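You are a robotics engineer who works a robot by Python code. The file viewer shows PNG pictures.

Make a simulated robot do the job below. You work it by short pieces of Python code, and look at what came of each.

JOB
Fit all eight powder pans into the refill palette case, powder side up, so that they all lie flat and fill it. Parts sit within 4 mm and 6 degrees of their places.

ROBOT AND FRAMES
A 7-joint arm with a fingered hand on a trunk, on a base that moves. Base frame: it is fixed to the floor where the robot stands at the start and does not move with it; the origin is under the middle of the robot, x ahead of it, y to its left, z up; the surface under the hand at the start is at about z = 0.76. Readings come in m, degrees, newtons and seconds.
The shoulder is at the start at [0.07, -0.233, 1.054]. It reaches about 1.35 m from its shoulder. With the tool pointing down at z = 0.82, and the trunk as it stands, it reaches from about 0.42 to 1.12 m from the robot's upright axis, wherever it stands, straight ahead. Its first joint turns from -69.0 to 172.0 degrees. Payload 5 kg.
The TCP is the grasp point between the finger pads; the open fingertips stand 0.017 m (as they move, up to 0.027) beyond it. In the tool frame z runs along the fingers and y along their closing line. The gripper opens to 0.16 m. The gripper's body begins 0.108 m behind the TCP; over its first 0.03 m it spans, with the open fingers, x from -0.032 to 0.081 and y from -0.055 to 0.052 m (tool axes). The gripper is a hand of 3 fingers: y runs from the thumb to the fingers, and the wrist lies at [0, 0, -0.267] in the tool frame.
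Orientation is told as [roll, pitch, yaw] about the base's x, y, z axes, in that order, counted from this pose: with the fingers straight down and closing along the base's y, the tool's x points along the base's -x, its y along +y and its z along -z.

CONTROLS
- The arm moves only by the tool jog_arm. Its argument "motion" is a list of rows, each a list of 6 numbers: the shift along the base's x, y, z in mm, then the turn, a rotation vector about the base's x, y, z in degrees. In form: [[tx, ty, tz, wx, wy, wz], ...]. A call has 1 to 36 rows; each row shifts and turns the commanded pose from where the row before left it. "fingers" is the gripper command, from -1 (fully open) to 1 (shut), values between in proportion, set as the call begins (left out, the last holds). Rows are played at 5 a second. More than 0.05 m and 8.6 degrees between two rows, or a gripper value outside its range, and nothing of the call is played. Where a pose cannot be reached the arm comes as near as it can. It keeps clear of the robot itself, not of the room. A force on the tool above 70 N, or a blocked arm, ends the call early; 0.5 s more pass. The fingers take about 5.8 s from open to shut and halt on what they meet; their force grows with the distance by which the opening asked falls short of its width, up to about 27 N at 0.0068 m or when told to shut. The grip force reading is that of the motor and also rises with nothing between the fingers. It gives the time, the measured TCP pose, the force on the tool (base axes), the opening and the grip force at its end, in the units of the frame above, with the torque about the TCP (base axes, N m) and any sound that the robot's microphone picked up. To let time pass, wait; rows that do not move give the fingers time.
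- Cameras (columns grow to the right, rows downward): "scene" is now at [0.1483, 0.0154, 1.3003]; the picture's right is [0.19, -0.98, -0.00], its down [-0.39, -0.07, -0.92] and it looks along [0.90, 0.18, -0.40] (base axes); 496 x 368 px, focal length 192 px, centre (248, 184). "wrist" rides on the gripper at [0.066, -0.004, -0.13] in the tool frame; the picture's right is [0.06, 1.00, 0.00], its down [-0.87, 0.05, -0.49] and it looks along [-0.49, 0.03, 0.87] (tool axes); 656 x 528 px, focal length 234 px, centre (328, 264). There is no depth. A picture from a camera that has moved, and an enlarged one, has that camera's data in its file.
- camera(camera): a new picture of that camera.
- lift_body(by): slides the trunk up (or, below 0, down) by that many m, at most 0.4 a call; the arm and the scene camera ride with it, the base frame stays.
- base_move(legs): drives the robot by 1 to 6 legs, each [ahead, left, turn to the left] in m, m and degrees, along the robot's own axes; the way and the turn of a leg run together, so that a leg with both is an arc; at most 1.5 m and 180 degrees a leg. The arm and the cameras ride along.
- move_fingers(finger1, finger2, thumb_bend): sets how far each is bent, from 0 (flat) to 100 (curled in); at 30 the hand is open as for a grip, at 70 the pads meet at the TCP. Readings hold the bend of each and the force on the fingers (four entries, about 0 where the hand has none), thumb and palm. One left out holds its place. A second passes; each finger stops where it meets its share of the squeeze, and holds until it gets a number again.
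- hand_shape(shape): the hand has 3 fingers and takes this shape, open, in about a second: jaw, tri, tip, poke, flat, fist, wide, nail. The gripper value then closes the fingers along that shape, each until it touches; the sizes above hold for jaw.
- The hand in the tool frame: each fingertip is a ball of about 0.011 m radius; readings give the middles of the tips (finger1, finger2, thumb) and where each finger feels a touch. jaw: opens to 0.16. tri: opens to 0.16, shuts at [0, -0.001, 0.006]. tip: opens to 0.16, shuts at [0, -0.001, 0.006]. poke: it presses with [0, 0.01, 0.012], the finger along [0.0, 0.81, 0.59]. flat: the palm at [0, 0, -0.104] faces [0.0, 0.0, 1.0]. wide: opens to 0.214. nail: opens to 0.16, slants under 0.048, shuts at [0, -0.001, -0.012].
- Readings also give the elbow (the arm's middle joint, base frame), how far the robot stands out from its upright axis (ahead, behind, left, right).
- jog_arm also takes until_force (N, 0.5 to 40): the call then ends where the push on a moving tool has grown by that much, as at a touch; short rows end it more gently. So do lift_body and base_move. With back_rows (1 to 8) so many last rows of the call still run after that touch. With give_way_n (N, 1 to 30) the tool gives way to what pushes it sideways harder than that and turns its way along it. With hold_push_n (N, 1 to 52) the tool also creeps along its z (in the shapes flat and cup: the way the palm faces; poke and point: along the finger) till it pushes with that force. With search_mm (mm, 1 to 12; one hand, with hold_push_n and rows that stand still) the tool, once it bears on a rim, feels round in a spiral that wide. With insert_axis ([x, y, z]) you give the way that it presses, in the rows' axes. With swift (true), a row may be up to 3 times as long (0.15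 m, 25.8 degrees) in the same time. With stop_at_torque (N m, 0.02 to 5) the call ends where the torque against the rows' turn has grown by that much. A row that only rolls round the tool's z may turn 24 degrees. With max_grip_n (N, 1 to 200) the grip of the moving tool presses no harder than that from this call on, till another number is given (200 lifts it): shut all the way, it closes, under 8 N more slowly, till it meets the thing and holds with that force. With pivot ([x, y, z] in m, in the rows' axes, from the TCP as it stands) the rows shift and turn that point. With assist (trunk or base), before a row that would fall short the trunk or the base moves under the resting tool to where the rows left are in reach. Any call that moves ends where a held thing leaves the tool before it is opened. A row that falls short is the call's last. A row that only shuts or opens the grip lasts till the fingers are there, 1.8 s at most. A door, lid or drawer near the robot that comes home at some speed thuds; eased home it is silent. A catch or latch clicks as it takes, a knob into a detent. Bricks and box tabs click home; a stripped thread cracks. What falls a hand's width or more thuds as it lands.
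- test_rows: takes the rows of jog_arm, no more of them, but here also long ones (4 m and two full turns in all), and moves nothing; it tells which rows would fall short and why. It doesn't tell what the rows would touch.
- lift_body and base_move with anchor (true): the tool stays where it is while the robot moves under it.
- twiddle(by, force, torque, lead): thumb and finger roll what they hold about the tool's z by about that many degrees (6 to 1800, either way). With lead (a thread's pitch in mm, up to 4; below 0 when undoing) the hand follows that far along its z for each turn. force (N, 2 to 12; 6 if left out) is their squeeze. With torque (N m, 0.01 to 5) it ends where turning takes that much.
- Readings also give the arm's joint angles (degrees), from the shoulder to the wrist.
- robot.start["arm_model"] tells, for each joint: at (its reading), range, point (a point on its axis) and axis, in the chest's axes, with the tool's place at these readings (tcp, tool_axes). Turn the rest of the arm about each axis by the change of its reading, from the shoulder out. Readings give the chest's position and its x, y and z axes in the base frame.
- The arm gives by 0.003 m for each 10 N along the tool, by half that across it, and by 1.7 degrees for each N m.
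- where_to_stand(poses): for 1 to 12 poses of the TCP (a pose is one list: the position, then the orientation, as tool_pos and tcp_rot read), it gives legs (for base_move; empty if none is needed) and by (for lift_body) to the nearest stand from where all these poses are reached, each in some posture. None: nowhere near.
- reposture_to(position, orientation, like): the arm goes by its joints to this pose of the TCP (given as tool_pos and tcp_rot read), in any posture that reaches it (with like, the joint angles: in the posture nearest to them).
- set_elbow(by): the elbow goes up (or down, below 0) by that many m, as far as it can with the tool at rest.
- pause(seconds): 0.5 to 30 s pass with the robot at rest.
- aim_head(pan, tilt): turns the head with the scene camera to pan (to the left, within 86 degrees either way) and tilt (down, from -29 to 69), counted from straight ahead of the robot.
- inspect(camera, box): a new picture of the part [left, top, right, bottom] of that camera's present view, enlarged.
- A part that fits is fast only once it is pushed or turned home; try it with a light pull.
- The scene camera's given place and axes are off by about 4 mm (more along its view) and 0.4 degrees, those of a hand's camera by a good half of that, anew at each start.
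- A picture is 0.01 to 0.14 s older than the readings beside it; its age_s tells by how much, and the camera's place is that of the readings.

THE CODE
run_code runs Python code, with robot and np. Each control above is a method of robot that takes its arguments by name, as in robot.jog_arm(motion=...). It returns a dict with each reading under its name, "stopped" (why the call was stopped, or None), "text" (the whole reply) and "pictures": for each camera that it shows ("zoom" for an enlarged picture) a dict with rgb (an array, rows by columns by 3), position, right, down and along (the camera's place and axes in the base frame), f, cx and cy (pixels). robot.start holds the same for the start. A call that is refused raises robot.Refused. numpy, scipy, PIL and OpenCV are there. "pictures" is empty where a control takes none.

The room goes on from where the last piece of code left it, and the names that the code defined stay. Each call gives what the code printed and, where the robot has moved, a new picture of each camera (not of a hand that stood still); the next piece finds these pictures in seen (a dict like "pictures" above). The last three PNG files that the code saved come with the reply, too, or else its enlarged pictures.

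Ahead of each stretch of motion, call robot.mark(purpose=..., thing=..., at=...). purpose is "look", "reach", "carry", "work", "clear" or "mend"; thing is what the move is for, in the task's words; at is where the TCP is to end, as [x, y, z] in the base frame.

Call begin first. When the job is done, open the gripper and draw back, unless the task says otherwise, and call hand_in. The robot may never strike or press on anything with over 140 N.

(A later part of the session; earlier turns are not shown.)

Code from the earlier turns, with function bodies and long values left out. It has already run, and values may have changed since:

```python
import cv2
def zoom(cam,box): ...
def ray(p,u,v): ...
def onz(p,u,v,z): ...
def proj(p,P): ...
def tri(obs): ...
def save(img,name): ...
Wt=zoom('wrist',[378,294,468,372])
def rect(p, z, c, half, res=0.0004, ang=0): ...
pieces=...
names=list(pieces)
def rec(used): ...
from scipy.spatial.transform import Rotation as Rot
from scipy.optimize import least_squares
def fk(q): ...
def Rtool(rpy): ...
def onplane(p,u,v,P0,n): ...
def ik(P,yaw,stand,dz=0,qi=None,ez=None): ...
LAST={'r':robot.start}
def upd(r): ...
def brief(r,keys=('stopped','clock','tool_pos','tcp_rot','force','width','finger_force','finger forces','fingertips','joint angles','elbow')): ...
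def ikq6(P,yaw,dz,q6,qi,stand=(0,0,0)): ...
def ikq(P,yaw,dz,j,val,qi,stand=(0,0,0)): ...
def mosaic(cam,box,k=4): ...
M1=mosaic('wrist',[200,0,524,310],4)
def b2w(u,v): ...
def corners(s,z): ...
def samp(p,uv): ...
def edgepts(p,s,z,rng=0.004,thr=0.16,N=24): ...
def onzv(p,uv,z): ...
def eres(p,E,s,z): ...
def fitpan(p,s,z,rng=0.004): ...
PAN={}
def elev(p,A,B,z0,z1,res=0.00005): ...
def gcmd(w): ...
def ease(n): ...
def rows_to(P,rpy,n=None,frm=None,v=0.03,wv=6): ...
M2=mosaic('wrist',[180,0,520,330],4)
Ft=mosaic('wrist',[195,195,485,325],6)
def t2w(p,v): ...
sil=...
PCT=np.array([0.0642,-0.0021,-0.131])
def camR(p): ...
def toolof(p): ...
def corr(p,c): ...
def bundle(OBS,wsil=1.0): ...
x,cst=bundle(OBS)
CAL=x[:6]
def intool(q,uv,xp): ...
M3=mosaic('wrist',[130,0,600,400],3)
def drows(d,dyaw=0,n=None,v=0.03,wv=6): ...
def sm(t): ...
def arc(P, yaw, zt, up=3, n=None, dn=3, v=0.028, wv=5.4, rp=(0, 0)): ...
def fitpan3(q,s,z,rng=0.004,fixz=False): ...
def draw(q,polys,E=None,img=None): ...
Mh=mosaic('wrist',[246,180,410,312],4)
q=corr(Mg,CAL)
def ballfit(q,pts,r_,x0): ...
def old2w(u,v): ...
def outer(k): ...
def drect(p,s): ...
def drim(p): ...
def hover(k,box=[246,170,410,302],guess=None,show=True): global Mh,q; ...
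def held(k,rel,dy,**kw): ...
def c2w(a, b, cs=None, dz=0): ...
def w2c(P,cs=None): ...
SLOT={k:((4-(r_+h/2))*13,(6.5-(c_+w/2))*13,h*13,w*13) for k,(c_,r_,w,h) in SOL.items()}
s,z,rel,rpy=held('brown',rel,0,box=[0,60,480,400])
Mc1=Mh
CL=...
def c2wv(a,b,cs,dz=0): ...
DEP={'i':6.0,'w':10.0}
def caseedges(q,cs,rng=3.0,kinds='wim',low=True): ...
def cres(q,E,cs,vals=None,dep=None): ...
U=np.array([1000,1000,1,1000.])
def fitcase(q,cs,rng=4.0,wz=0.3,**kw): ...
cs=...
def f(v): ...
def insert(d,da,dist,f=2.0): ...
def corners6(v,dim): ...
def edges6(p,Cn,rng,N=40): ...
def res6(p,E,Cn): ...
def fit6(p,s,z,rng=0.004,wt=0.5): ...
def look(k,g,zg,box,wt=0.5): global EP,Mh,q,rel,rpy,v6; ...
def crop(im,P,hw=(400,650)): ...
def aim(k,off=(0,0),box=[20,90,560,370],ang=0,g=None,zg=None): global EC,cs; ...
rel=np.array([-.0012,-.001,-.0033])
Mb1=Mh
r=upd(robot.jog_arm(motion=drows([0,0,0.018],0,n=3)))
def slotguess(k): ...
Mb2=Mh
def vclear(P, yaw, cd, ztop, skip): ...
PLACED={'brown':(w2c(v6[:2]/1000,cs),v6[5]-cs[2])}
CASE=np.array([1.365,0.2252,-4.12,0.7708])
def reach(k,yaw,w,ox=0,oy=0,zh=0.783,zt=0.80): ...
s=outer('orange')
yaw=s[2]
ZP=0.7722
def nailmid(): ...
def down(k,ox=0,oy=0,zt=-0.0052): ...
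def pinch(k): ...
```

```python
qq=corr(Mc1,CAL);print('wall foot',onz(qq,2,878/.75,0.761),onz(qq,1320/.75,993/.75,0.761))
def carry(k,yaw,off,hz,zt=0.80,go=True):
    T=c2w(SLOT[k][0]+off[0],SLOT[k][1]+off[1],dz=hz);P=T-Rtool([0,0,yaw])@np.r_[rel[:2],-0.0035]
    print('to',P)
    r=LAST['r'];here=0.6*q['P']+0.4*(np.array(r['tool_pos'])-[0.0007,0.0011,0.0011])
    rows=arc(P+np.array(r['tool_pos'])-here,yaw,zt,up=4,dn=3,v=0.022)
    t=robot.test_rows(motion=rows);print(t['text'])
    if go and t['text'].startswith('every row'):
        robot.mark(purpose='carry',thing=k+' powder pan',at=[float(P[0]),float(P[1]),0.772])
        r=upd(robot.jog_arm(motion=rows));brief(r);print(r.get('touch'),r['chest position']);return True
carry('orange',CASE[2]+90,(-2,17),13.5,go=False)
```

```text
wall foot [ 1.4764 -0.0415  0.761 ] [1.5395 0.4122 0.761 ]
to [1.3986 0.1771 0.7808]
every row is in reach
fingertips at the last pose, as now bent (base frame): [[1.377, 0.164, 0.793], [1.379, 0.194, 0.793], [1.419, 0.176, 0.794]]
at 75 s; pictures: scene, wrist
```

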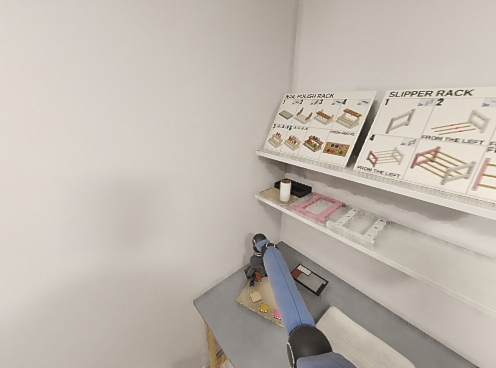

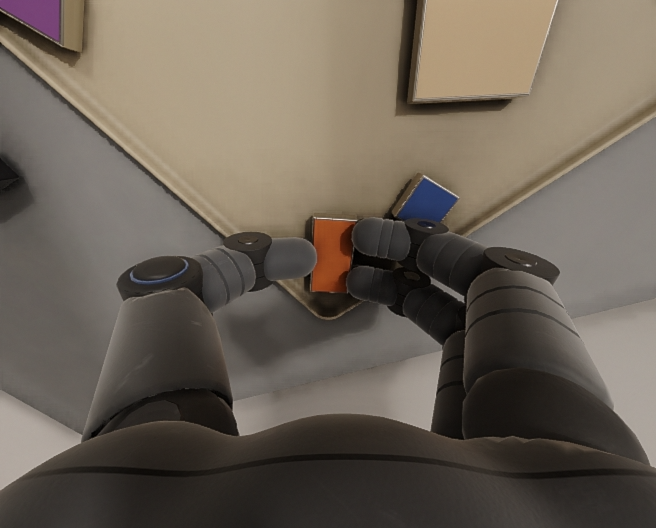

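```python
_ce=caseedges
def caseedges(q,cs,rng=3.0,**kw):
    E=_ce(q,cs,rng,**kw);polys=[]
    for k,(ab,a) in PLACED.items():
        s=PAN[k].copy();s[:2]=c2w(*ab,cs)[:2];s[2]=a+cs[2];s[3:]+=0.005
        polys.append(np.r_[corners(s,cs[3]+0.0043),corners(s,cs[3]-0.003)])
    if HELD is not None:
        Cn=corners6(v6,PAN[HELD][3:]+0.005);polys.append(np.r_[Cn,Cn-[0,0,0.009]])
    hulls=[cv2.convexHull(proj(q,P).astype(np.float32)) for P in polys];out={}
    for k,(pts,fa) in E.items():
        ok=np.array([all(cv2.pointPolygonTest(h_,(float(u),float(v)),False)<0 for h_ in hulls) for u,v in pts])
        if ok.sum()>=6: out[k]=(pts[ok],fa)
    return out
HELD='orange'
if carry('orange',CASE[2]+90,(-2,17),13.5):
    d,da,h=aim('orange',(-2,17),box=[150,60,600,400]);Mo1=Mh
    save(255*(rect(q,cs[3],cs[:2],(0.075,0.11),0.0002,cs[2])/255.)**0.7,'b.png')
```

```text
to [1.3986 0.1771 0.7808]
every row is in reach
fingertips at the last pose, as now bent (base frame): [[1.377, 0.164, 0.793], [1.379, 0.194, 0.793], [1.419, 0.176, 0.794]]
{'stopped': None, 'clock': 79.2, 'tool_pos': [1.3988, 0.1773, 0.7798], 'tcp_rot': [-0.3, 0.0, 85.9], 'force': [0.5, 0.7, -0.4], 'width': 0.0179, 'finger_force': 5.0, 'finger forces': [1.7, 2.5, 0.1, 0.0, 3.8, 0.1], 'fingertips': [[0.0157, 0.0189, -0.0118], [-0.015, 0.0182, -0.0124], [0.0001, -0.0208, -0.0135]], 'joint angles': [45.3, 2.6, 2.2, 45.1, -40.4, -89.9, -109.1], 'elbow': [0.9724, -0.1009, 1.0863]}
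[[0.0153, 0.013, -0.0024], [-0.0146, 0.0127, -0.0025], [-0.0017, -0.0127, -0.0017]] [0.4234, -0.1182, 1.4543]
orange [1401.44  179.77  781.89   -1.13   -1.85   85.94] [16, 40, 26, 40] 0.15 tool [1.4011 0.1755 0.7789] [-0.23 -0.02 85.98] in tool [-4.29 -0.02 -2.98] dyaw -0.04
case [ 1.3682  0.2248 -3.8697  0.7724] {'oF': (9, 0.02), 'oN': (34, 1.06), 'oL': (78, -0.05), 'iF': (28, 0.57), 'iR': (15, 0.11), 'sL': (47, -0.09), 'bR': (24, -0.77), 'mF': (47, -0.3), 'mN': (47, -0.0), 'mL': (21, 0.37), 'mR': (20, 0.23)}
pan-target (far,left) mm [-0.76 -1.2 ] turn needed 0.19 pan top over wall 9.45
[[24.3, -17.6, 10.0], [24.1, -67.7, 8.4], [48.2, -67.8, 8.9], [48.4, -17.7, 10.5]]
at 79 s; pictures: scene, wrist, a.png, b.png
```

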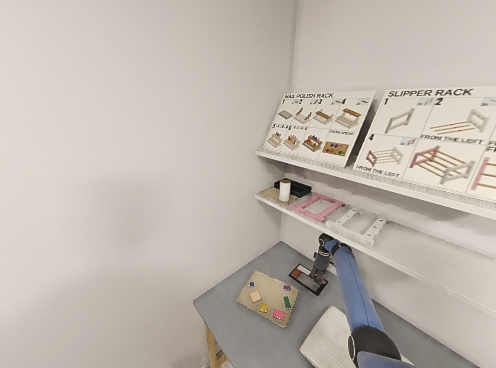

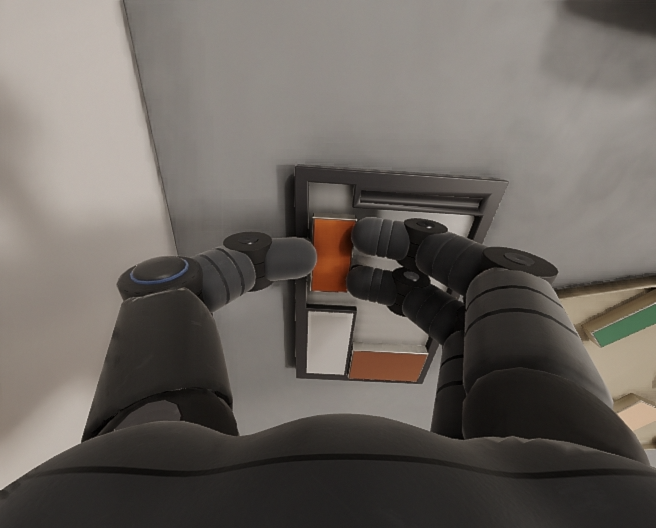

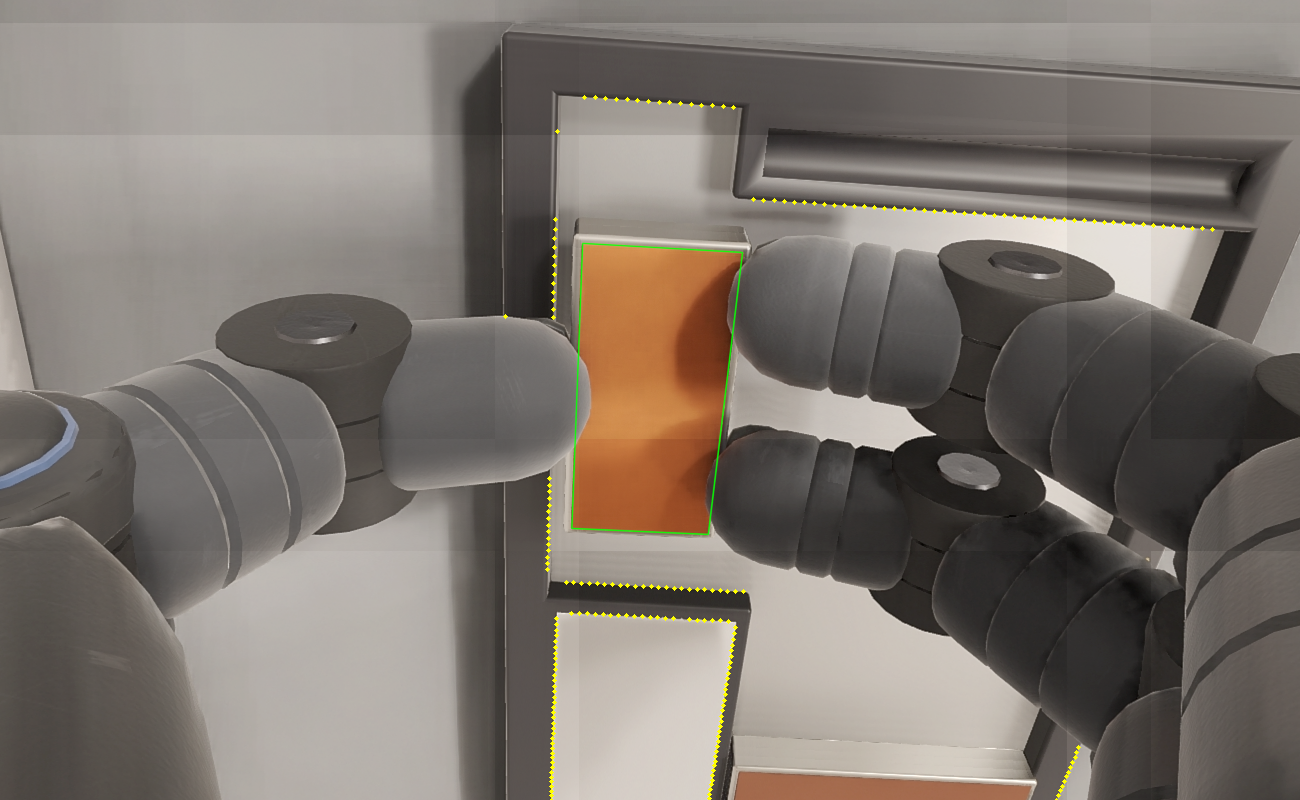

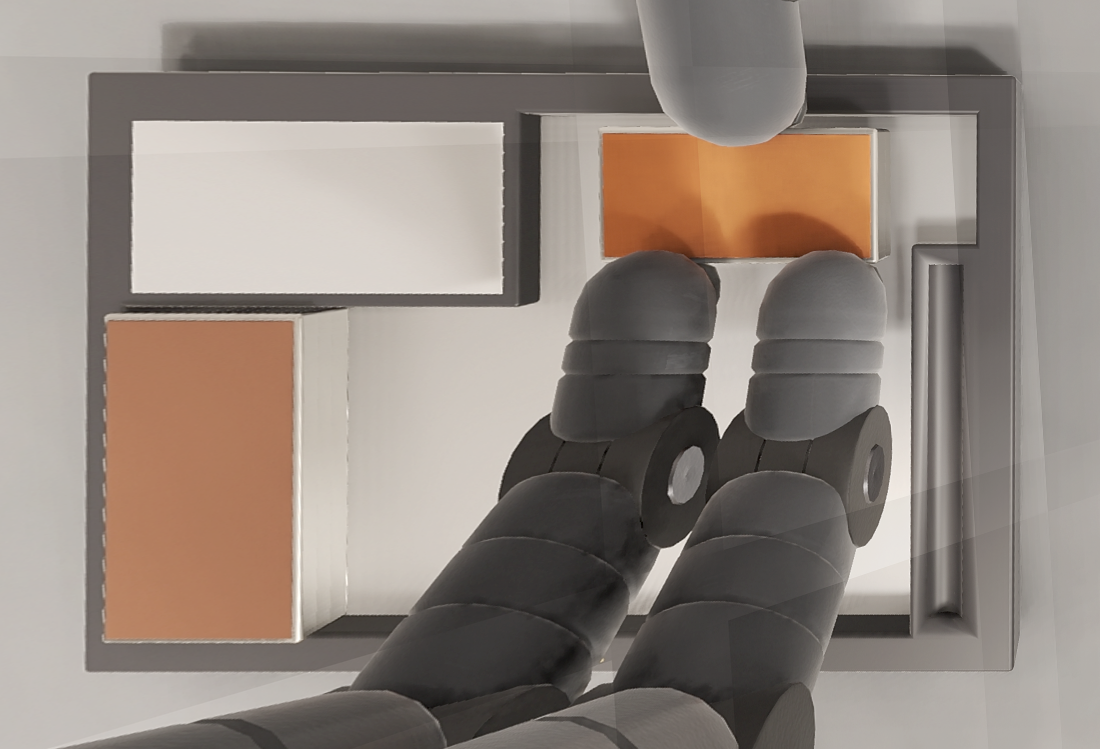

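```python
v6o=v6.copy();CV=[]
gb=slotguess('brown')
for p,pl in ((Mc1,0),(Mb1,1),(Mb2,1),(Mo1,1)):
    qq=corr(p,CAL);HELD='orange' if p is Mo1 else None
    c_,E=fitcase(qq,CASE,rng=3,wz=.5);E.pop('iL',None);Eb=None
    if p is Mb2 or p is Mo1:
        g=gb.copy();g[:2]=c2w(*PLACED['brown'][0],c_)[:2];vb,Eb,e=fit6(qq,g,c_[3]+0.0043,wt=5);print(vb,w2c(vb[:2]/1000,c_),vb[2]-c_[3]*1000,[len(a) for a in Eb])
    CV.append((p,E,Eb))
HELD='orange'
PAN0={k:np.array([x[11+3*i]/1000,x[12+3*i]/1000,x[13+3*i],pieces[k][0]*.013-.0032,pieces[k][1]*.013-.0032]) for i,k in enumerate(names)}
TV=[]
for p,ks in ((M1,names),(M2,['yellow','brown','green','beige']),(M3,['green','beige']),(Wt,['pink','yellow','brown','green','purple'])):
    TV.append((p,{k:fit6(corr(p,CAL),PAN0[k],0.7715 if p is M3 else 0.773,wt=5)[1] for k in ks}))
keys=[k for k in CL if any(k in E for _,E,_ in CV)]
def pert(p,c,d):
    q=corr(p,c);Rd=Rot.from_rotvec(np.radians(d[3:])).as_matrix()
    q['position']=q['position']+d[:3]/1000
    for a in ('right','down','along'): q[a]=Rd@q[a]
    return q
nk=len(keys)
def fb(v):
    c=v[:6];zp,pitch,gap,dep,hb,mh=v[6:12];cs_=v[12:16]/U;bp=v[16:19];rr=v[19:21];vals=dict(zip(keys,v[21:21+nk]));tp=v[21+nk:45+nk].reshape(8,3);D=v[45+nk:].reshape(-1,6)
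    o=[c[:3]/2.5,c[3:]/0.25,(D[:,:3]/0.8).ravel(),(D[:,3:]/0.12).ravel(),[(mh-0.2)/0.3,(pitch-13)/0.05]]
    dim=lambda k:(np.array(pieces[k])*pitch-gap)/1000
    for i,(p,E,Eb) in enumerate(CV):
        qq=pert(p,c,D[i])
        for k,e in E.items(): o.append(cres(qq,{k:e},cs_+[0,0,0,mh/1000*(k[0]=='m')],vals,dep)/0.08/np.sqrt(len(e[0]))*1.4)
        if Eb is not None: o.append(res6(qq,Eb,corners6(np.r_[c2w(bp[0],bp[1],cs_,hb)*1000,0,0,bp[2]],dim('brown')))/0.4/4)
    for i,(p,Es) in enumerate(TV):
        qq=pert(p,c,D[4+i])
        for k,E in Es.items():
            t=tp[names.index(k)];o.append(res6(qq,E,corners6(np.r_[t[:2],zp,0,0,t[2]],dim(k)))/0.5/4)
    qq=corr(Ft,c)
    for j in range(3):
        X=qq['P']+qq['R']@Ft['tips'][j]-qq['position'];o.append([(np.linalg.norm(np.cross(ray(qq,*uv),X))*1000-rr[int(j==2)])/1.0 for uv in sil[j]])
    return np.concatenate(o)
v0=np.r_[CAL,772.5,13,3.2,5.2,4.3,0.2,CASE*U,*PLACED['brown'][0],-4,10.2,11.9,[CL[k][1] for k in keys],x[11:],np.zeros(48)]
ob=least_squares(fb,v0,loss='soft_l1');v=ob.x
print('cal',v[:6],'zp pitch gap dep hb mh',v[6:12],'case',v[12:16],'brown',v[16:19],v[19:21],ob.cost)
print({k:round(float(a),2) for k,a in zip(keys,v[21:21+nk])});print(v[45+nk:].reshape(-1,6).round(2))
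save(Ft['rgb'][:8,:8],'a.png')
```

```text
[1349.2016  292.1421  775.0281    0.1678   -0.3079   -4.0012] [-20.6009  65.6109] 4.52703071670976 [37, 31, 40, 28]
[1353.2907  290.5061  776.6099    0.415     0.116    -4.0508] [-19.2727  64.5332] 4.166893575469658 [30, 28, 38, 37]
cal [-2.2176 -2.9347  4.1284  0.263  -0.1492 -0.0258] zp pitch gap dep hb mh [768.5407  12.9784   3.0462   5.5961   3.5627   0.5419] case [1353.058   228.2677   -4.1347  768.6069] brown [-6.0945 64.4556 -4.0428] [ 9.8216 13.0934] 116.93263778785405
{'oF': 73.69, 'oN': -45.8, 'oL': 91.57, 'oR': -92.92, 'iF': 66.04, 'iN': -38.39, 'iR': -85.74, 'sL': -72.78, 'bN': 27.36, 'bR': 6.05, 'mF': 64.08, 'mN': 29.74, 'mL': 81.96, 'mR': 8.62}
[[-0.14  1.41 -0.44  0.07 -0.13  0.03]
 [ 1.07 -0.3   0.76 -0.05 -0.15  0.07]
 [ 0.19 -0.31  0.04  0.07 -0.2   0.06]
 [-1.33 -0.13 -0.21  0.02 -0.06 -0.14]
 [-0.18 -0.38 -0.51  0.   -0.    0.04]
 [-0.01 -0.12 -1.08 -0.24  0.26 -0.02]
 [ 0.34  0.91  1.44 -0.29  0.18 -0.08]
 [-0.12 -0.14  0.42  0.06 -0.03  0.04]]
at 79 s; pictures: a.png
```

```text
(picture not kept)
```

```python
vals=dict(zip(keys,v[21:21+nk]));a0=(vals['oF']+vals['oN'])/2;b0=(vals['oL']+vals['oR'])/2
for k in keys: CL[k][1]=float(vals[k]-(a0 if CL[k][0]=='a' else b0))
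CL['iL'][1]=84.8;DEP['i']=5.6
CAL1=CAL.copy();Ro=Rot.from_rotvec(np.radians(CAL1[3:])).as_matrix();Rn=Rot.from_rotvec(np.radians(v[3:6])).as_matrix()
X=np.array([0,0,-4.]);pn=X-Rn@Ro.T@(X-(PCT*1000+CAL1[:3]));CAL=np.r_[pn-PCT*1000,v[3:6]];print(CAL)
PLACED={'brown':(np.array([v[16]-a0,v[17]-b0]),0.1)}
_cres=cres
def cres(q,E,cs,vals=None,dep=None):
    o=[_cres(q,{k:e},np.array(cs)+[0,0,0,0.0005*(k[0]=='m')],vals,dep) for k,e in E.items()]
    return np.concatenate(o) if o else np.zeros(0)
CASE=np.array([1.3675,0.2250,-4.0,0.7718])
d,da,h=aim('orange',(-0.3,16),box=[150,60,600,400]);Mo1=Mh
im=rect(q,cs[3],c2w(35,-55,cs),(0.03,0.05),0.0001,cs[2]);im=(255*(im/255.)**0.7).astype(np.uint8)
for a in (52,26): cv2.line(im,(0,int((65-a)*10)),(999,int((65-a)*10)),(255,0,0),1)
save(im,'b.png')
```

```text
[-0.4168 -4.0338  0.9875  0.263  -0.1492 -0.0258]
orange [1401.44  179.75  781.9    -1.29   -1.51   85.9 ] [15, 40, 26, 40] 0.16 tool [1.4011 0.1755 0.7789] [-0.23 -0.02 85.98] in tool [-4.27 -0.03 -3.  ] dyaw -0.08
case [ 1.3687  0.2248 -4.0391  0.7719] {'oF': (10, 0.03), 'oN': (46, -0.08), 'oL': (78, -0.03), 'iF': (27, 0.25), 'iN': (22, 0.12), 'iR': (15, -0.03), 'sL': (48, 0.03), 'bN': (21, -0.31), 'bR': (24, 0.05), 'mF': (47, -0.03), 'mN': (47, 0.02), 'mL': (21, 0.03), 'mR': (21, -0.05)}
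pan-target (far,left) mm [-2.86 -0.11] turn needed 0.06 pan top over wall 10.01
[[23.8, -17.5, 10.4], [23.8, -67.6, 9.1], [47.9, -67.7, 9.6], [47.9, -17.6, 10.9]]
at 79 s; pictures: a.png, b.png
```

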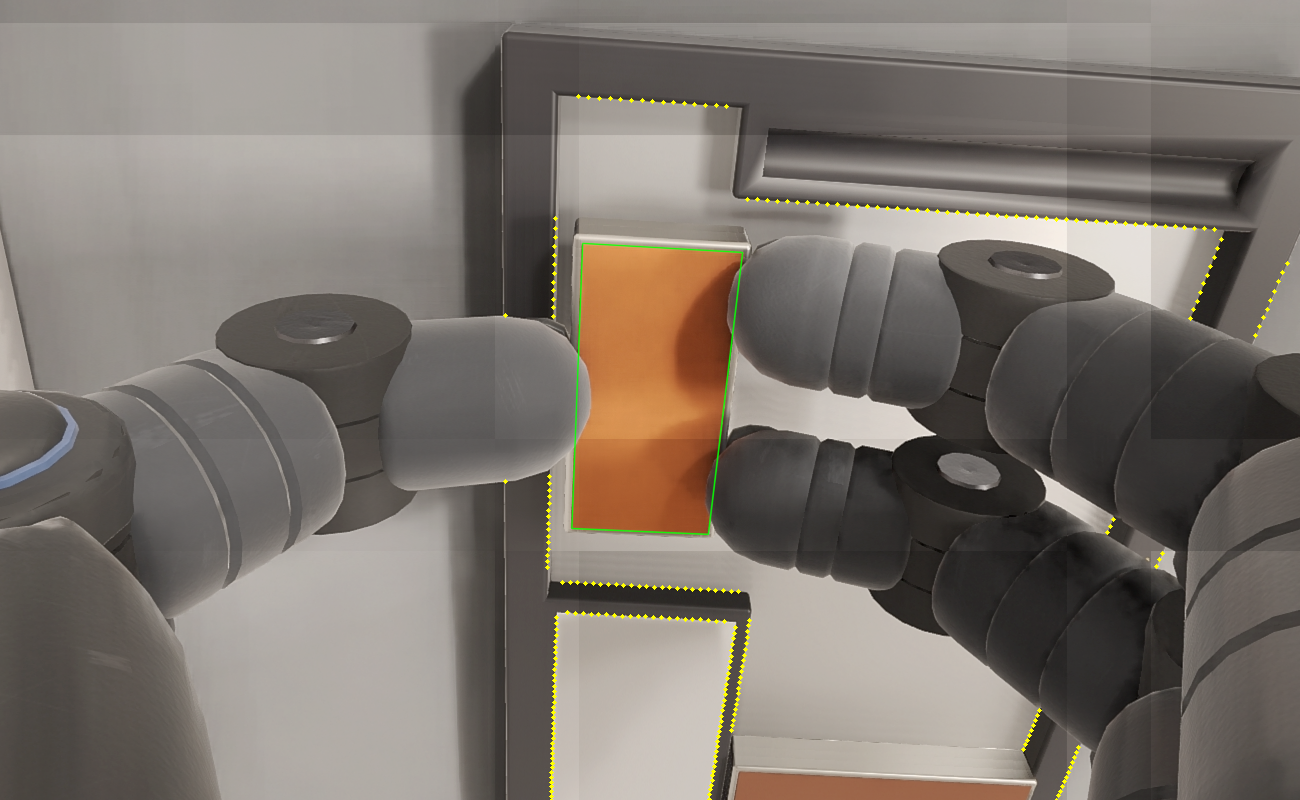

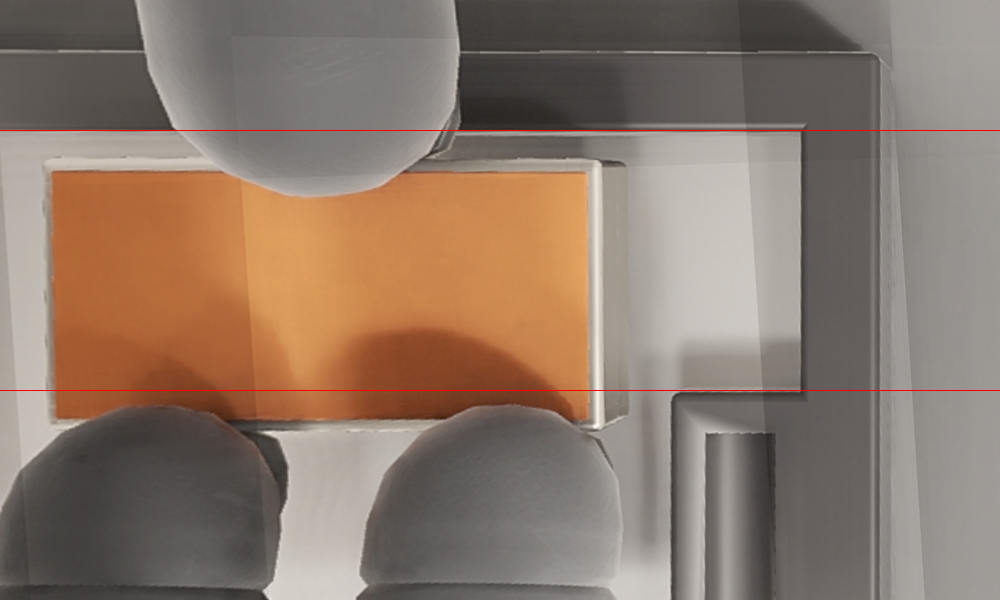

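```python
def cd(a,b):
    t=np.radians(cs[2]);return [float(a*np.cos(t)-b*np.sin(t)),float(a*np.sin(t)+b*np.cos(t))]
r=upd(robot.jog_arm(motion=[cd(0.5,0)+[-1.5,0,0,0],cd(1.0,-0.3)+[-2,0,0,0],cd(1.0,-0.5)+[-1.3,0,0,0],cd(0.6,-0.5)+[-0.5,0,0,0]],until_force=2.5));brief(r);print(r.get('touch'))
d,da,h=aim('orange',(0,0),box=[150,60,600,400])
```

```text
{'stopped': None, 'clock': 80.4, 'tool_pos': [1.4011, 0.1768, 0.7755], 'tcp_rot': [-0.3, 0.0, 85.9], 'force': [-0.2, 0.8, -0.2], 'width': 0.0179, 'finger_force': 4.9, 'finger forces': [1.7, 2.3, 0.0, 0.0, 3.8, 0.0], 'fingertips': [[0.0157, 0.0189, -0.0118], [-0.015, 0.0182, -0.0124], [0.0001, -0.0208, -0.0135]], 'joint angles': [45.6, 3.0, 1.6, 44.0, -40.0, -88.9, -109.3], 'elbow': [0.9777, -0.0989, 1.0906]}
[[0.0161, 0.0131, -0.002], [-0.0143, 0.0119, -0.002], [-0.0021, -0.0132, -0.0014]]
orange [1403.57  179.29  776.52   -1.24   -1.43   85.93] [14, 40, 26, 40] 0.18 tool [1.4033 0.175  0.7736] [-0.2   0.1  85.98] in tool [-4.27 -0.03 -2.95] dyaw -0.06
case [ 1.368   0.2253 -4.0964  0.771 ] {'oF': (10, 0.05), 'oN': (33, -0.14), 'oL': (49, -0.1), 'iF': (8, 0.34), 'iN': (21, 0.06), 'iR': (15, -0.03), 'sL': (41, -0.0), 'bN': (21, -0.26), 'bR': (24, 0.16), 'mF': (47, 0.03), 'mN': (47, 0.05), 'mL': (21, 0.01), 'mR': (21, 0.08)}
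pan-target (far,left) mm [-0.23 15.18] turn needed -0.02 pan top over wall 5.5
[[26.7, -18.3, 5.9], [26.7, -68.4, 4.6], [50.8, -68.4, 5.1], [50.8, -18.3, 6.4]]
at 80 s; pictures: scene, wrist, a.png
```

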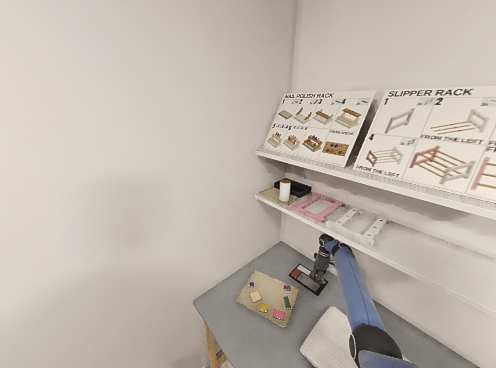

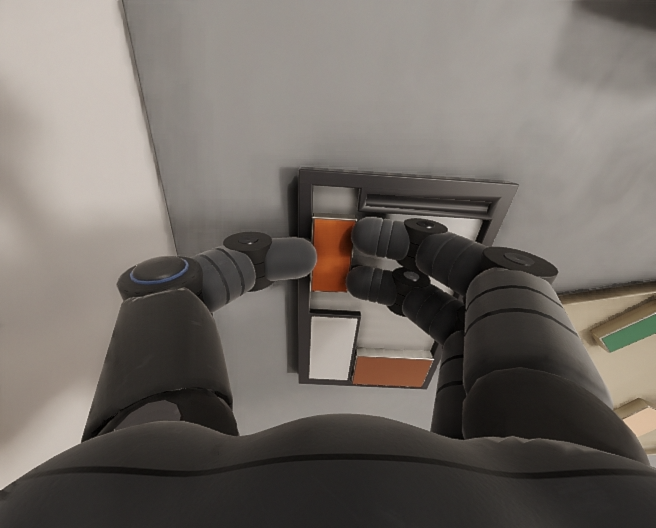

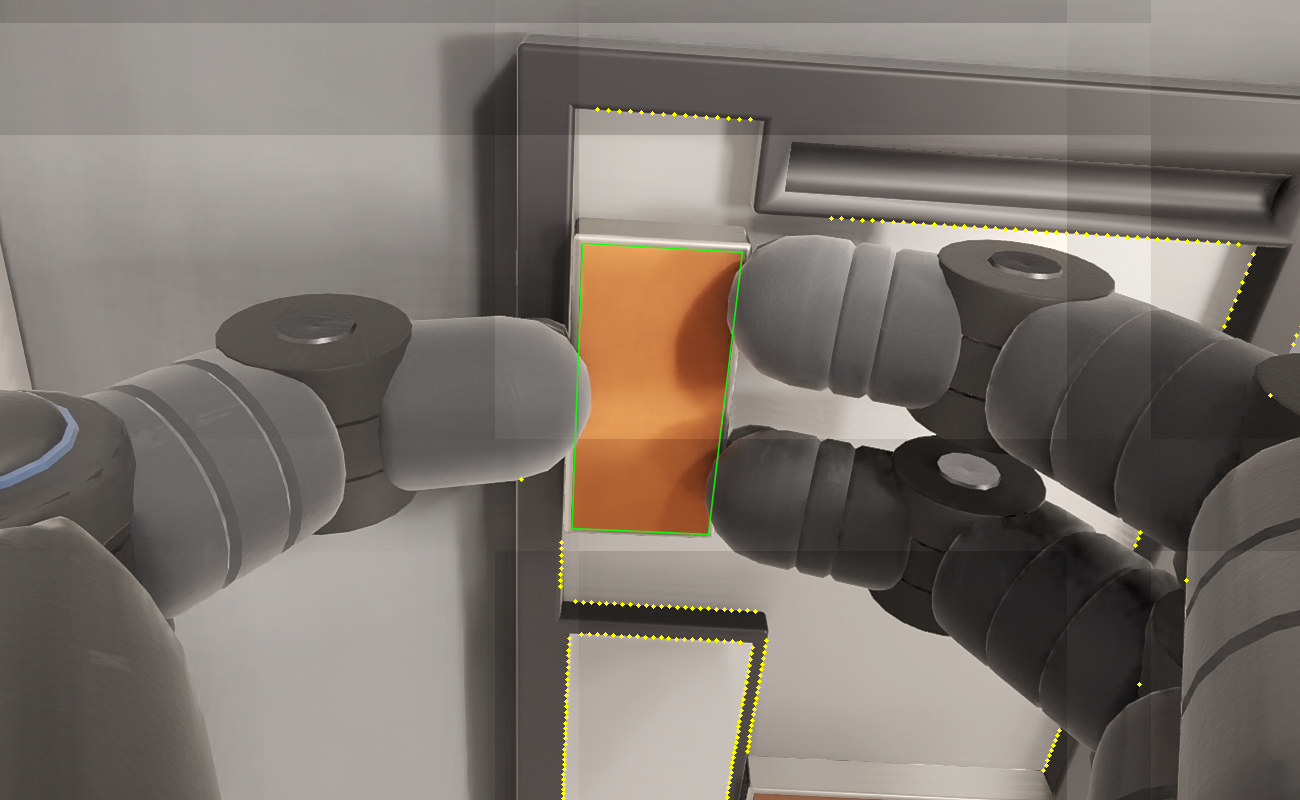

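```python
r=upd(robot.jog_arm(motion=[cd(0.35,-1.5)+[-.2,0,0,0],cd(0,-1.5)+[-.2,0,0,0],cd(0,-2)+[0,0,0,0],cd(0,-3.5)+[0,0,0,0],cd(0,-3.5)+[0,0,0,0],cd(0,-2.5)+[-.3,0,0,0],cd(0,-1.2)+[-.6,0,0,0]],until_force=2.5));brief(r);print(r.get('touch'))
d,da,h=aim('orange',(0,0),box=[150,60,600,400])
```

```text
{'stopped': None, 'clock': 82.2, 'tool_pos': [1.4015, 0.1596, 0.7732], 'tcp_rot': [-0.3, 0.0, 85.9], 'force': [-0.6, 1.2, -0.1], 'width': 0.0179, 'finger_force': 5.2, 'finger forces': [1.9, 2.3, 0.0, 0.0, 4.0, 0.1], 'fingertips': [[0.0148, 0.0197, -0.011], [-0.0149, 0.0198, -0.0126], [0.0001, -0.0208, -0.0135]], 'joint angles': [44.3, 3.3, 3.2, 46.2, -41.5, -90.1, -109.1], 'elbow': [0.972, -0.1091, 1.0813]}
[[0.0159, 0.0131, -0.0011], [-0.0137, 0.0129, -0.0024], [-0.0023, -0.0132, -0.002]]
orange [1402.76  163.42  775.79   -1.43   -1.57   85.87] [17, 39, 26, 40] 0.15 tool [1.4025 0.1592 0.7726] [-0.18  0.05 86.04] in tool [-4.17  0.06 -3.16] dyaw -0.17
case [ 1.3683  0.2251 -4.1967  0.771 ] {'oF': (10, -0.02), 'oN': (45, -0.14), 'oL': (31, -0.15), 'iF': (18, 0.33), 'iN': (24, 0.13), 'bN': (21, -0.24), 'bR': (24, 0.18), 'mF': (47, -0.0), 'mN': (47, 0.05), 'mL': (21, -0.04), 'mR': (19, 0.05)}
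pan-target (far,left) mm [-0.09 -0.54] turn needed -0.07 pan top over wall 4.84
[[26.8, -34.0, 5.2], [26.9, -84.1, 3.9], [51.0, -84.1, 4.5], [50.9, -34.0, 5.8]]
at 82 s; pictures: scene, wrist, a.png
```

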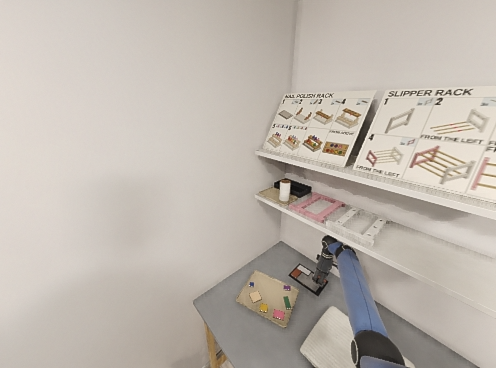

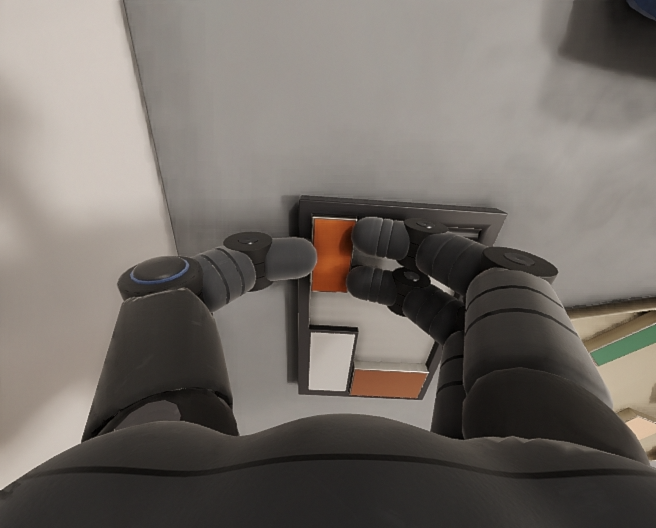

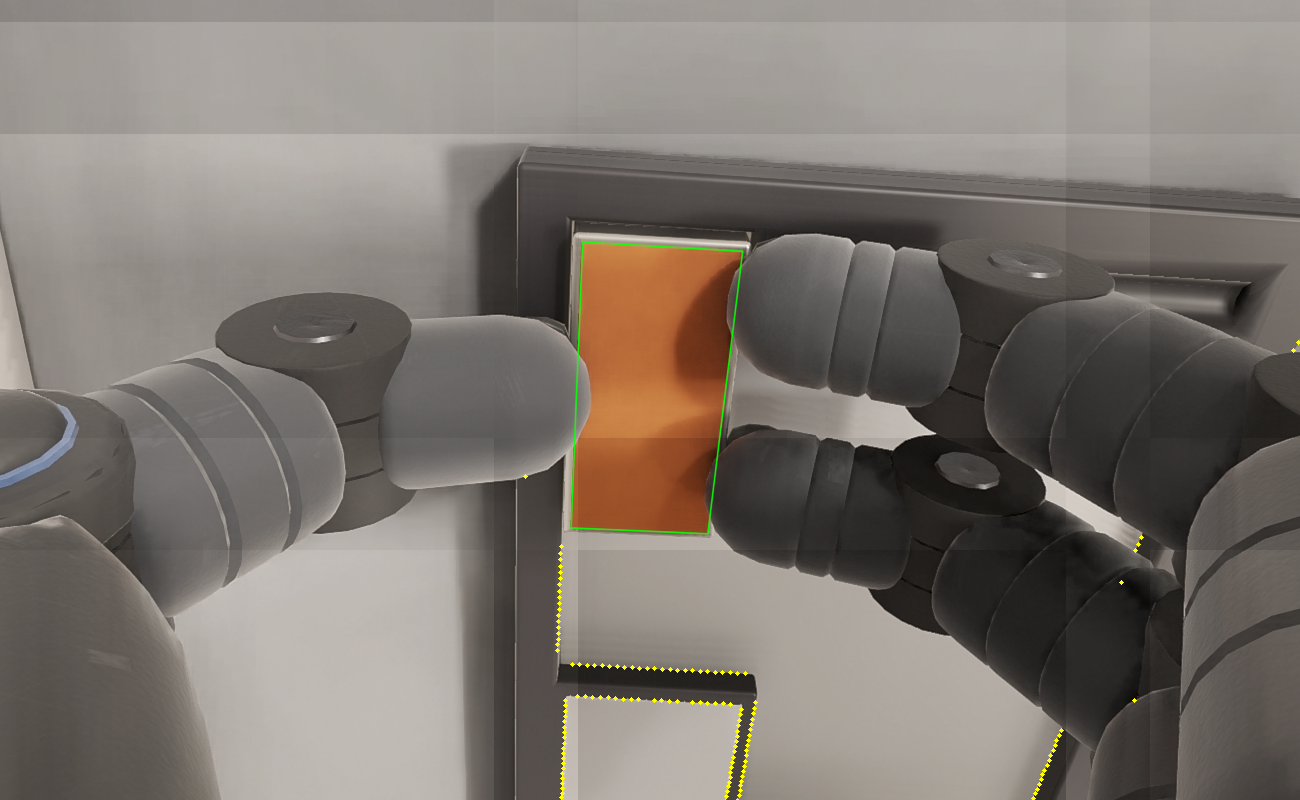

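```python
def release(k,w):
    global HELD
    PLACED[k]=(w2c(v6[:2]/1000,cs),v6[5]-cs[2]);HELD=None
    p=LAST['r']['tool_pos'];robot.mark(purpose='clear',thing=k+' powder pan',at=[p[0],p[1],p[2]])
    r=upd(robot.jog_arm(motion=[[0]*6],fingers=gcmd(w)));brief(r)
    return max(r['finger forces'])<1.0
def reach(k,yaw,w,ox=0,oy=0,zh=0.783,zt=0.80,box=[246,170,410,302]):
    s=PAN[k];R=Rtool([0,0,yaw]);P=np.r_[s[:2],zh]+R@[ox,oy,0]
    robot.mark(purpose='reach',thing=k+' powder pan',at=[float(P[0]),float(P[1]),0.768])
    P=P+np.array([0.0003,0.0008,0.0008])
    r=upd(robot.jog_arm(motion=arc(P,yaw,zt,up=3,dn=3,v=0.026),fingers=gcmd(w),max_grip_n=200));brief(r)
    look(k,PAN[k],ZP,box,wt=5)
    save(draw(q,[(corners6(v6,PAN[k][3:]),(0,255,0))],EP),'a.png')
    if sum(len(a) for a in EP)>80: PAN[k][:3]=[v6[0]/1000,v6[1]/1000,v6[5]];return True
if release('orange',0.036): reach('purple',PAN['purple'][2]-90,0.036,ox=0.0005)
```

```text
{'stopped': None, 'clock': 83.5, 'tool_pos': [1.4016, 0.1596, 0.7733], 'tcp_rot': [-0.3, 0.0, 85.9], 'force': [0.1, -0.1, 0.3], 'width': 0.034, 'finger_force': 0.0, 'finger forces': [0.0, 0.0, 0.0, 0.1, 0.0, 0.0], 'fingertips': [[0.015, 0.0279, -0.0111], [-0.0153, 0.0279, -0.0123], [0.0009, -0.0294, -0.0133]], 'joint angles': [44.3, 3.3, 3.2, 46.2, -41.5, -90.1, -109.1], 'elbow': [0.9727, -0.108, 1.0816]}
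{'stopped': None, 'clock': 86.8, 'tool_pos': [1.2304, 0.2876, 0.7864], 'tcp_rot': [0.0, -0.1, 31.0], 'force': [-0.1, -0.3, 0.0], 'width': 0.0339, 'finger_force': 0.1, 'finger forces': [0.0, 0.0, 0.0, 0.0, 0.1, 0.1], 'fingertips': [[0.015, 0.0279, -0.0111], [-0.0153, 0.0279, -0.0123], [0.0009, -0.0294, -0.0133]], 'joint angles': [32.6, -7.2, -6.5, 66.7, -16.5, -99.9, -65.4], 'elbow': [0.8449, -0.0566, 1.0062]}
purple [1231.48  283.88  770.44    0.      0.04  120.56] [35, 37, 40, 35] 0.2 tool [1.2297 0.2856 0.7831] [-0.28 -0.02 30.91] in tool [-0.69 -2.31 12.7 ] dyaw -0.35
at 87 s; pictures: scene, wrist, a.png
```

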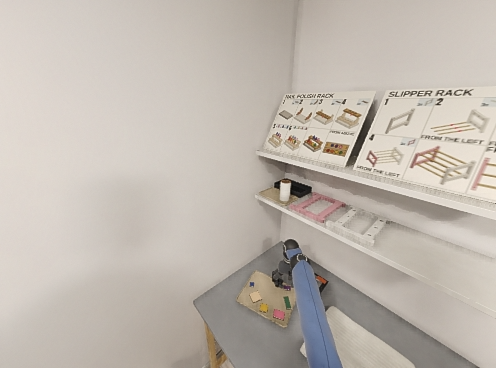

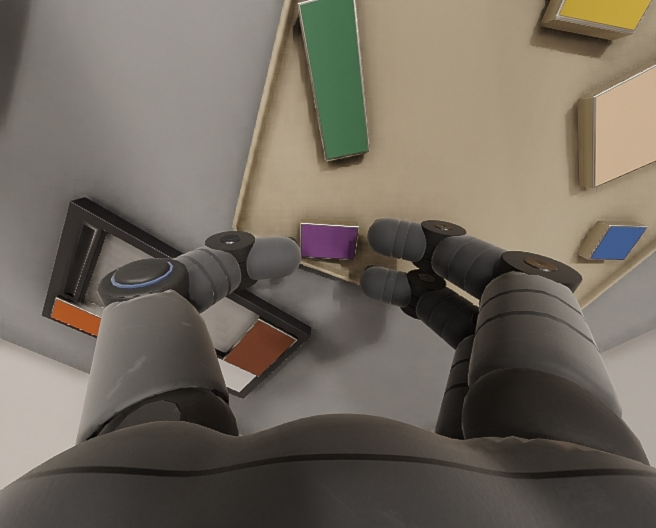

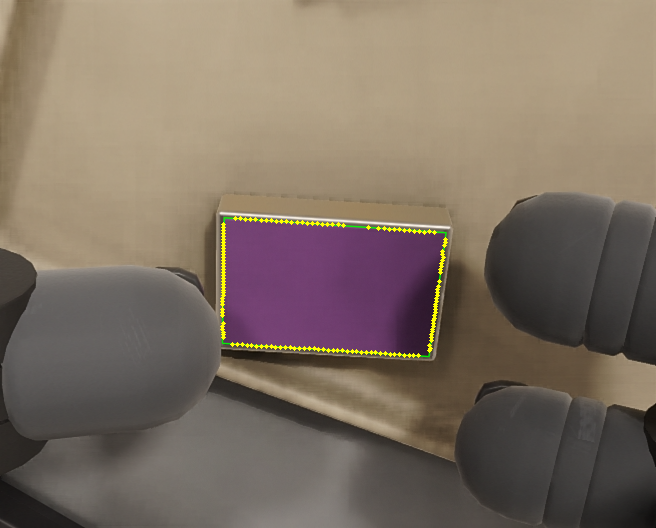

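```python
if down('purple',ox=0.0003,oy=0.0003): pinch('purple')
```

```text
down [ 0.0012 -0.0017 -0.0174] -0.3533704796017787
{'stopped': None, 'clock': 88.2, 'tool_pos': [1.23, 0.2841, 0.7671], 'tcp_rot': [0.0, 0.1, 30.3], 'force': [-0.8, 0.3, 0.1], 'width': 0.0339, 'finger_force': 0.1, 'finger forces': [0.0, 0.0, 0.0, 0.0, 0.0, 0.0], 'fingertips': [[0.015, 0.0279, -0.0111], [-0.0153, 0.0279, -0.0123], [0.0009, -0.0294, -0.0133]], 'joint angles': [32.3, -6.8, -6.8, 65.1, -16.3, -98.1, -65.0], 'elbow': [0.8441, -0.0578, 1.002]}
None
purple [1232.2   284.92  771.5    -0.47    0.02  120.71] [39, 30, 40, 23] 0.34 tool [1.2307 0.2843 0.7663] [-0.07 -0.06 30.53] in tool [-1.6  -0.19 -5.23] dyaw 0.18
{'stopped': None, 'clock': 89.1, 'tool_pos': [1.2302, 0.2841, 0.7676], 'tcp_rot': [0.0, 0.0, 30.3], 'force': [-0.7, 0.3, 1.1], 'width': 0.0309, 'finger_force': 5.6, 'finger forces': [2.6, 1.9, 0.0, 0.1, 3.7, 0.1], 'fingertips': [[0.0151, 0.0259, -0.0116], [-0.0148, 0.0264, -0.0126], [-0.0002, -0.0274, -0.0128]], 'joint angles': [32.3, -6.8, -6.7, 65.1, -16.3, -98.1, -65.0], 'elbow': [0.8441, -0.0578, 1.002]}
[[0.01, 0.0188, -0.0025], [-0.0144, 0.019, -0.0051], [-0.0026, -0.0193, -0.0038]] [0.23, 0.06, 1.56]
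purple [1232.66  285.31  770.62   -1.08   -0.06  118.81] [33, 15, 39, 27] 0.36 tool [1.231  0.2842 0.7667] [-0.04 -0.1  30.55] in tool [-2.02  0.11 -3.9 ] dyaw -1.74
at 89 s; pictures: scene, wrist, a.png
```

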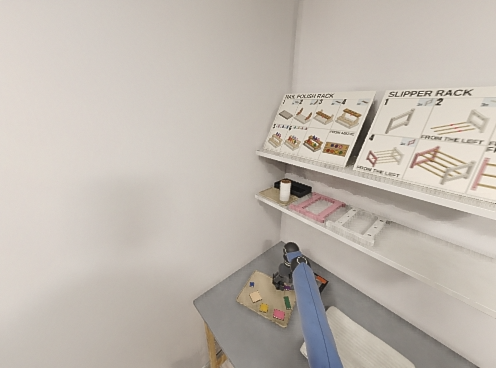

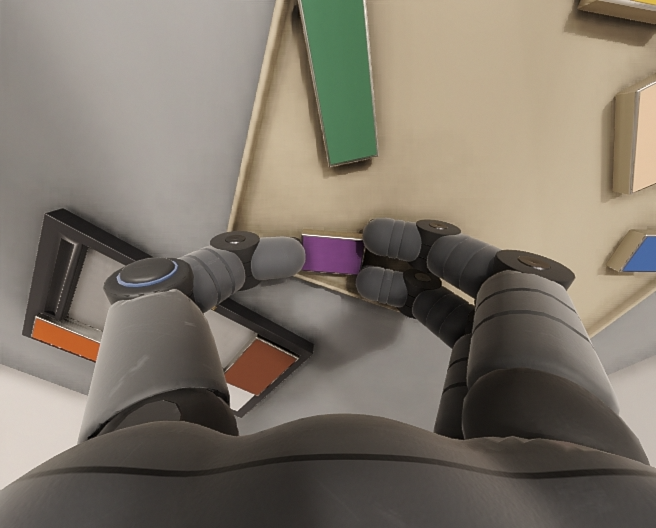

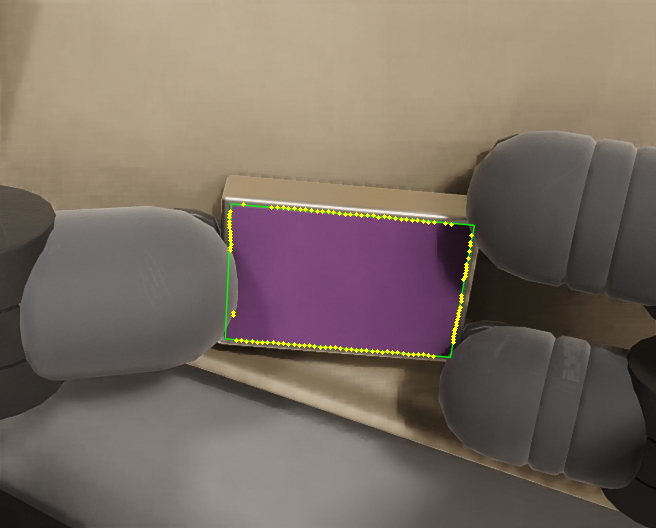

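```python
HELD='purple'
robot.mark(purpose='carry',thing='purple powder pan',at=[*c2w(*SLOT['purple'][:2])[:2].tolist(),0.772])
r=upd(robot.jog_arm(motion=drows([0,0,0.007],0,n=2)));brief(r);print(r.get('touch'))
look('purple',90,None,[246,185,410,317]);save(draw(q,[(corners6(v6,PAN['purple'][3:]),(0,255,0))],EP),'b.png')
ff=r['finger forces']
if r['stopped'] is None and min(ff[0],ff[1])>1.2 and rel[2]<-0.002 and abs(rel[0])<0.003:
    CASE=np.array([1.3655,0.2252,-4.12,0.7712])
    if carry('purple',CASE[2]-((v6[5]-rpy[2]+45)%90-45),(-2.5,2.5),17.5):
        d,da,h=aim('purple',(-2,2),box=[150,60,620,380],ang=90)
```

```text
{'stopped': None, 'clock': 89.9, 'tool_pos': [1.2307, 0.2848, 0.7732], 'tcp_rot': [0.0, 0.0, 30.3], 'force': [0.3, 0.5, 0.9], 'width': 0.03, 'finger_force': 5.0, 'finger forces': [1.9, 1.4, 0.0, 0.0, 3.5, 0.1], 'fingertips': [[0.0151, 0.0259, -0.0116], [-0.0148, 0.0264, -0.0126], [-0.0002, -0.0274, -0.0128]], 'joint angles': [32.4, -6.9, -6.6, 65.7, -16.4, -98.8, -65.0], 'elbow': [0.8431, -0.0622, 1.0039]}
[[0.0099, 0.0193, -0.0016], [-0.0114, 0.0194, -0.0021], [-0.0044, -0.0188, -0.0033]]
purple [1234.28  286.71  768.89   -3.81    1.01  118.9 ] [30, 12, 37, 31] 0.31 tool [1.2303 0.2829 0.7719] [-0.13  0.03 30.4 ] in tool [-5.36  1.3   2.97] dyaw -1.5
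at 90 s; pictures: scene, wrist, b.png
```

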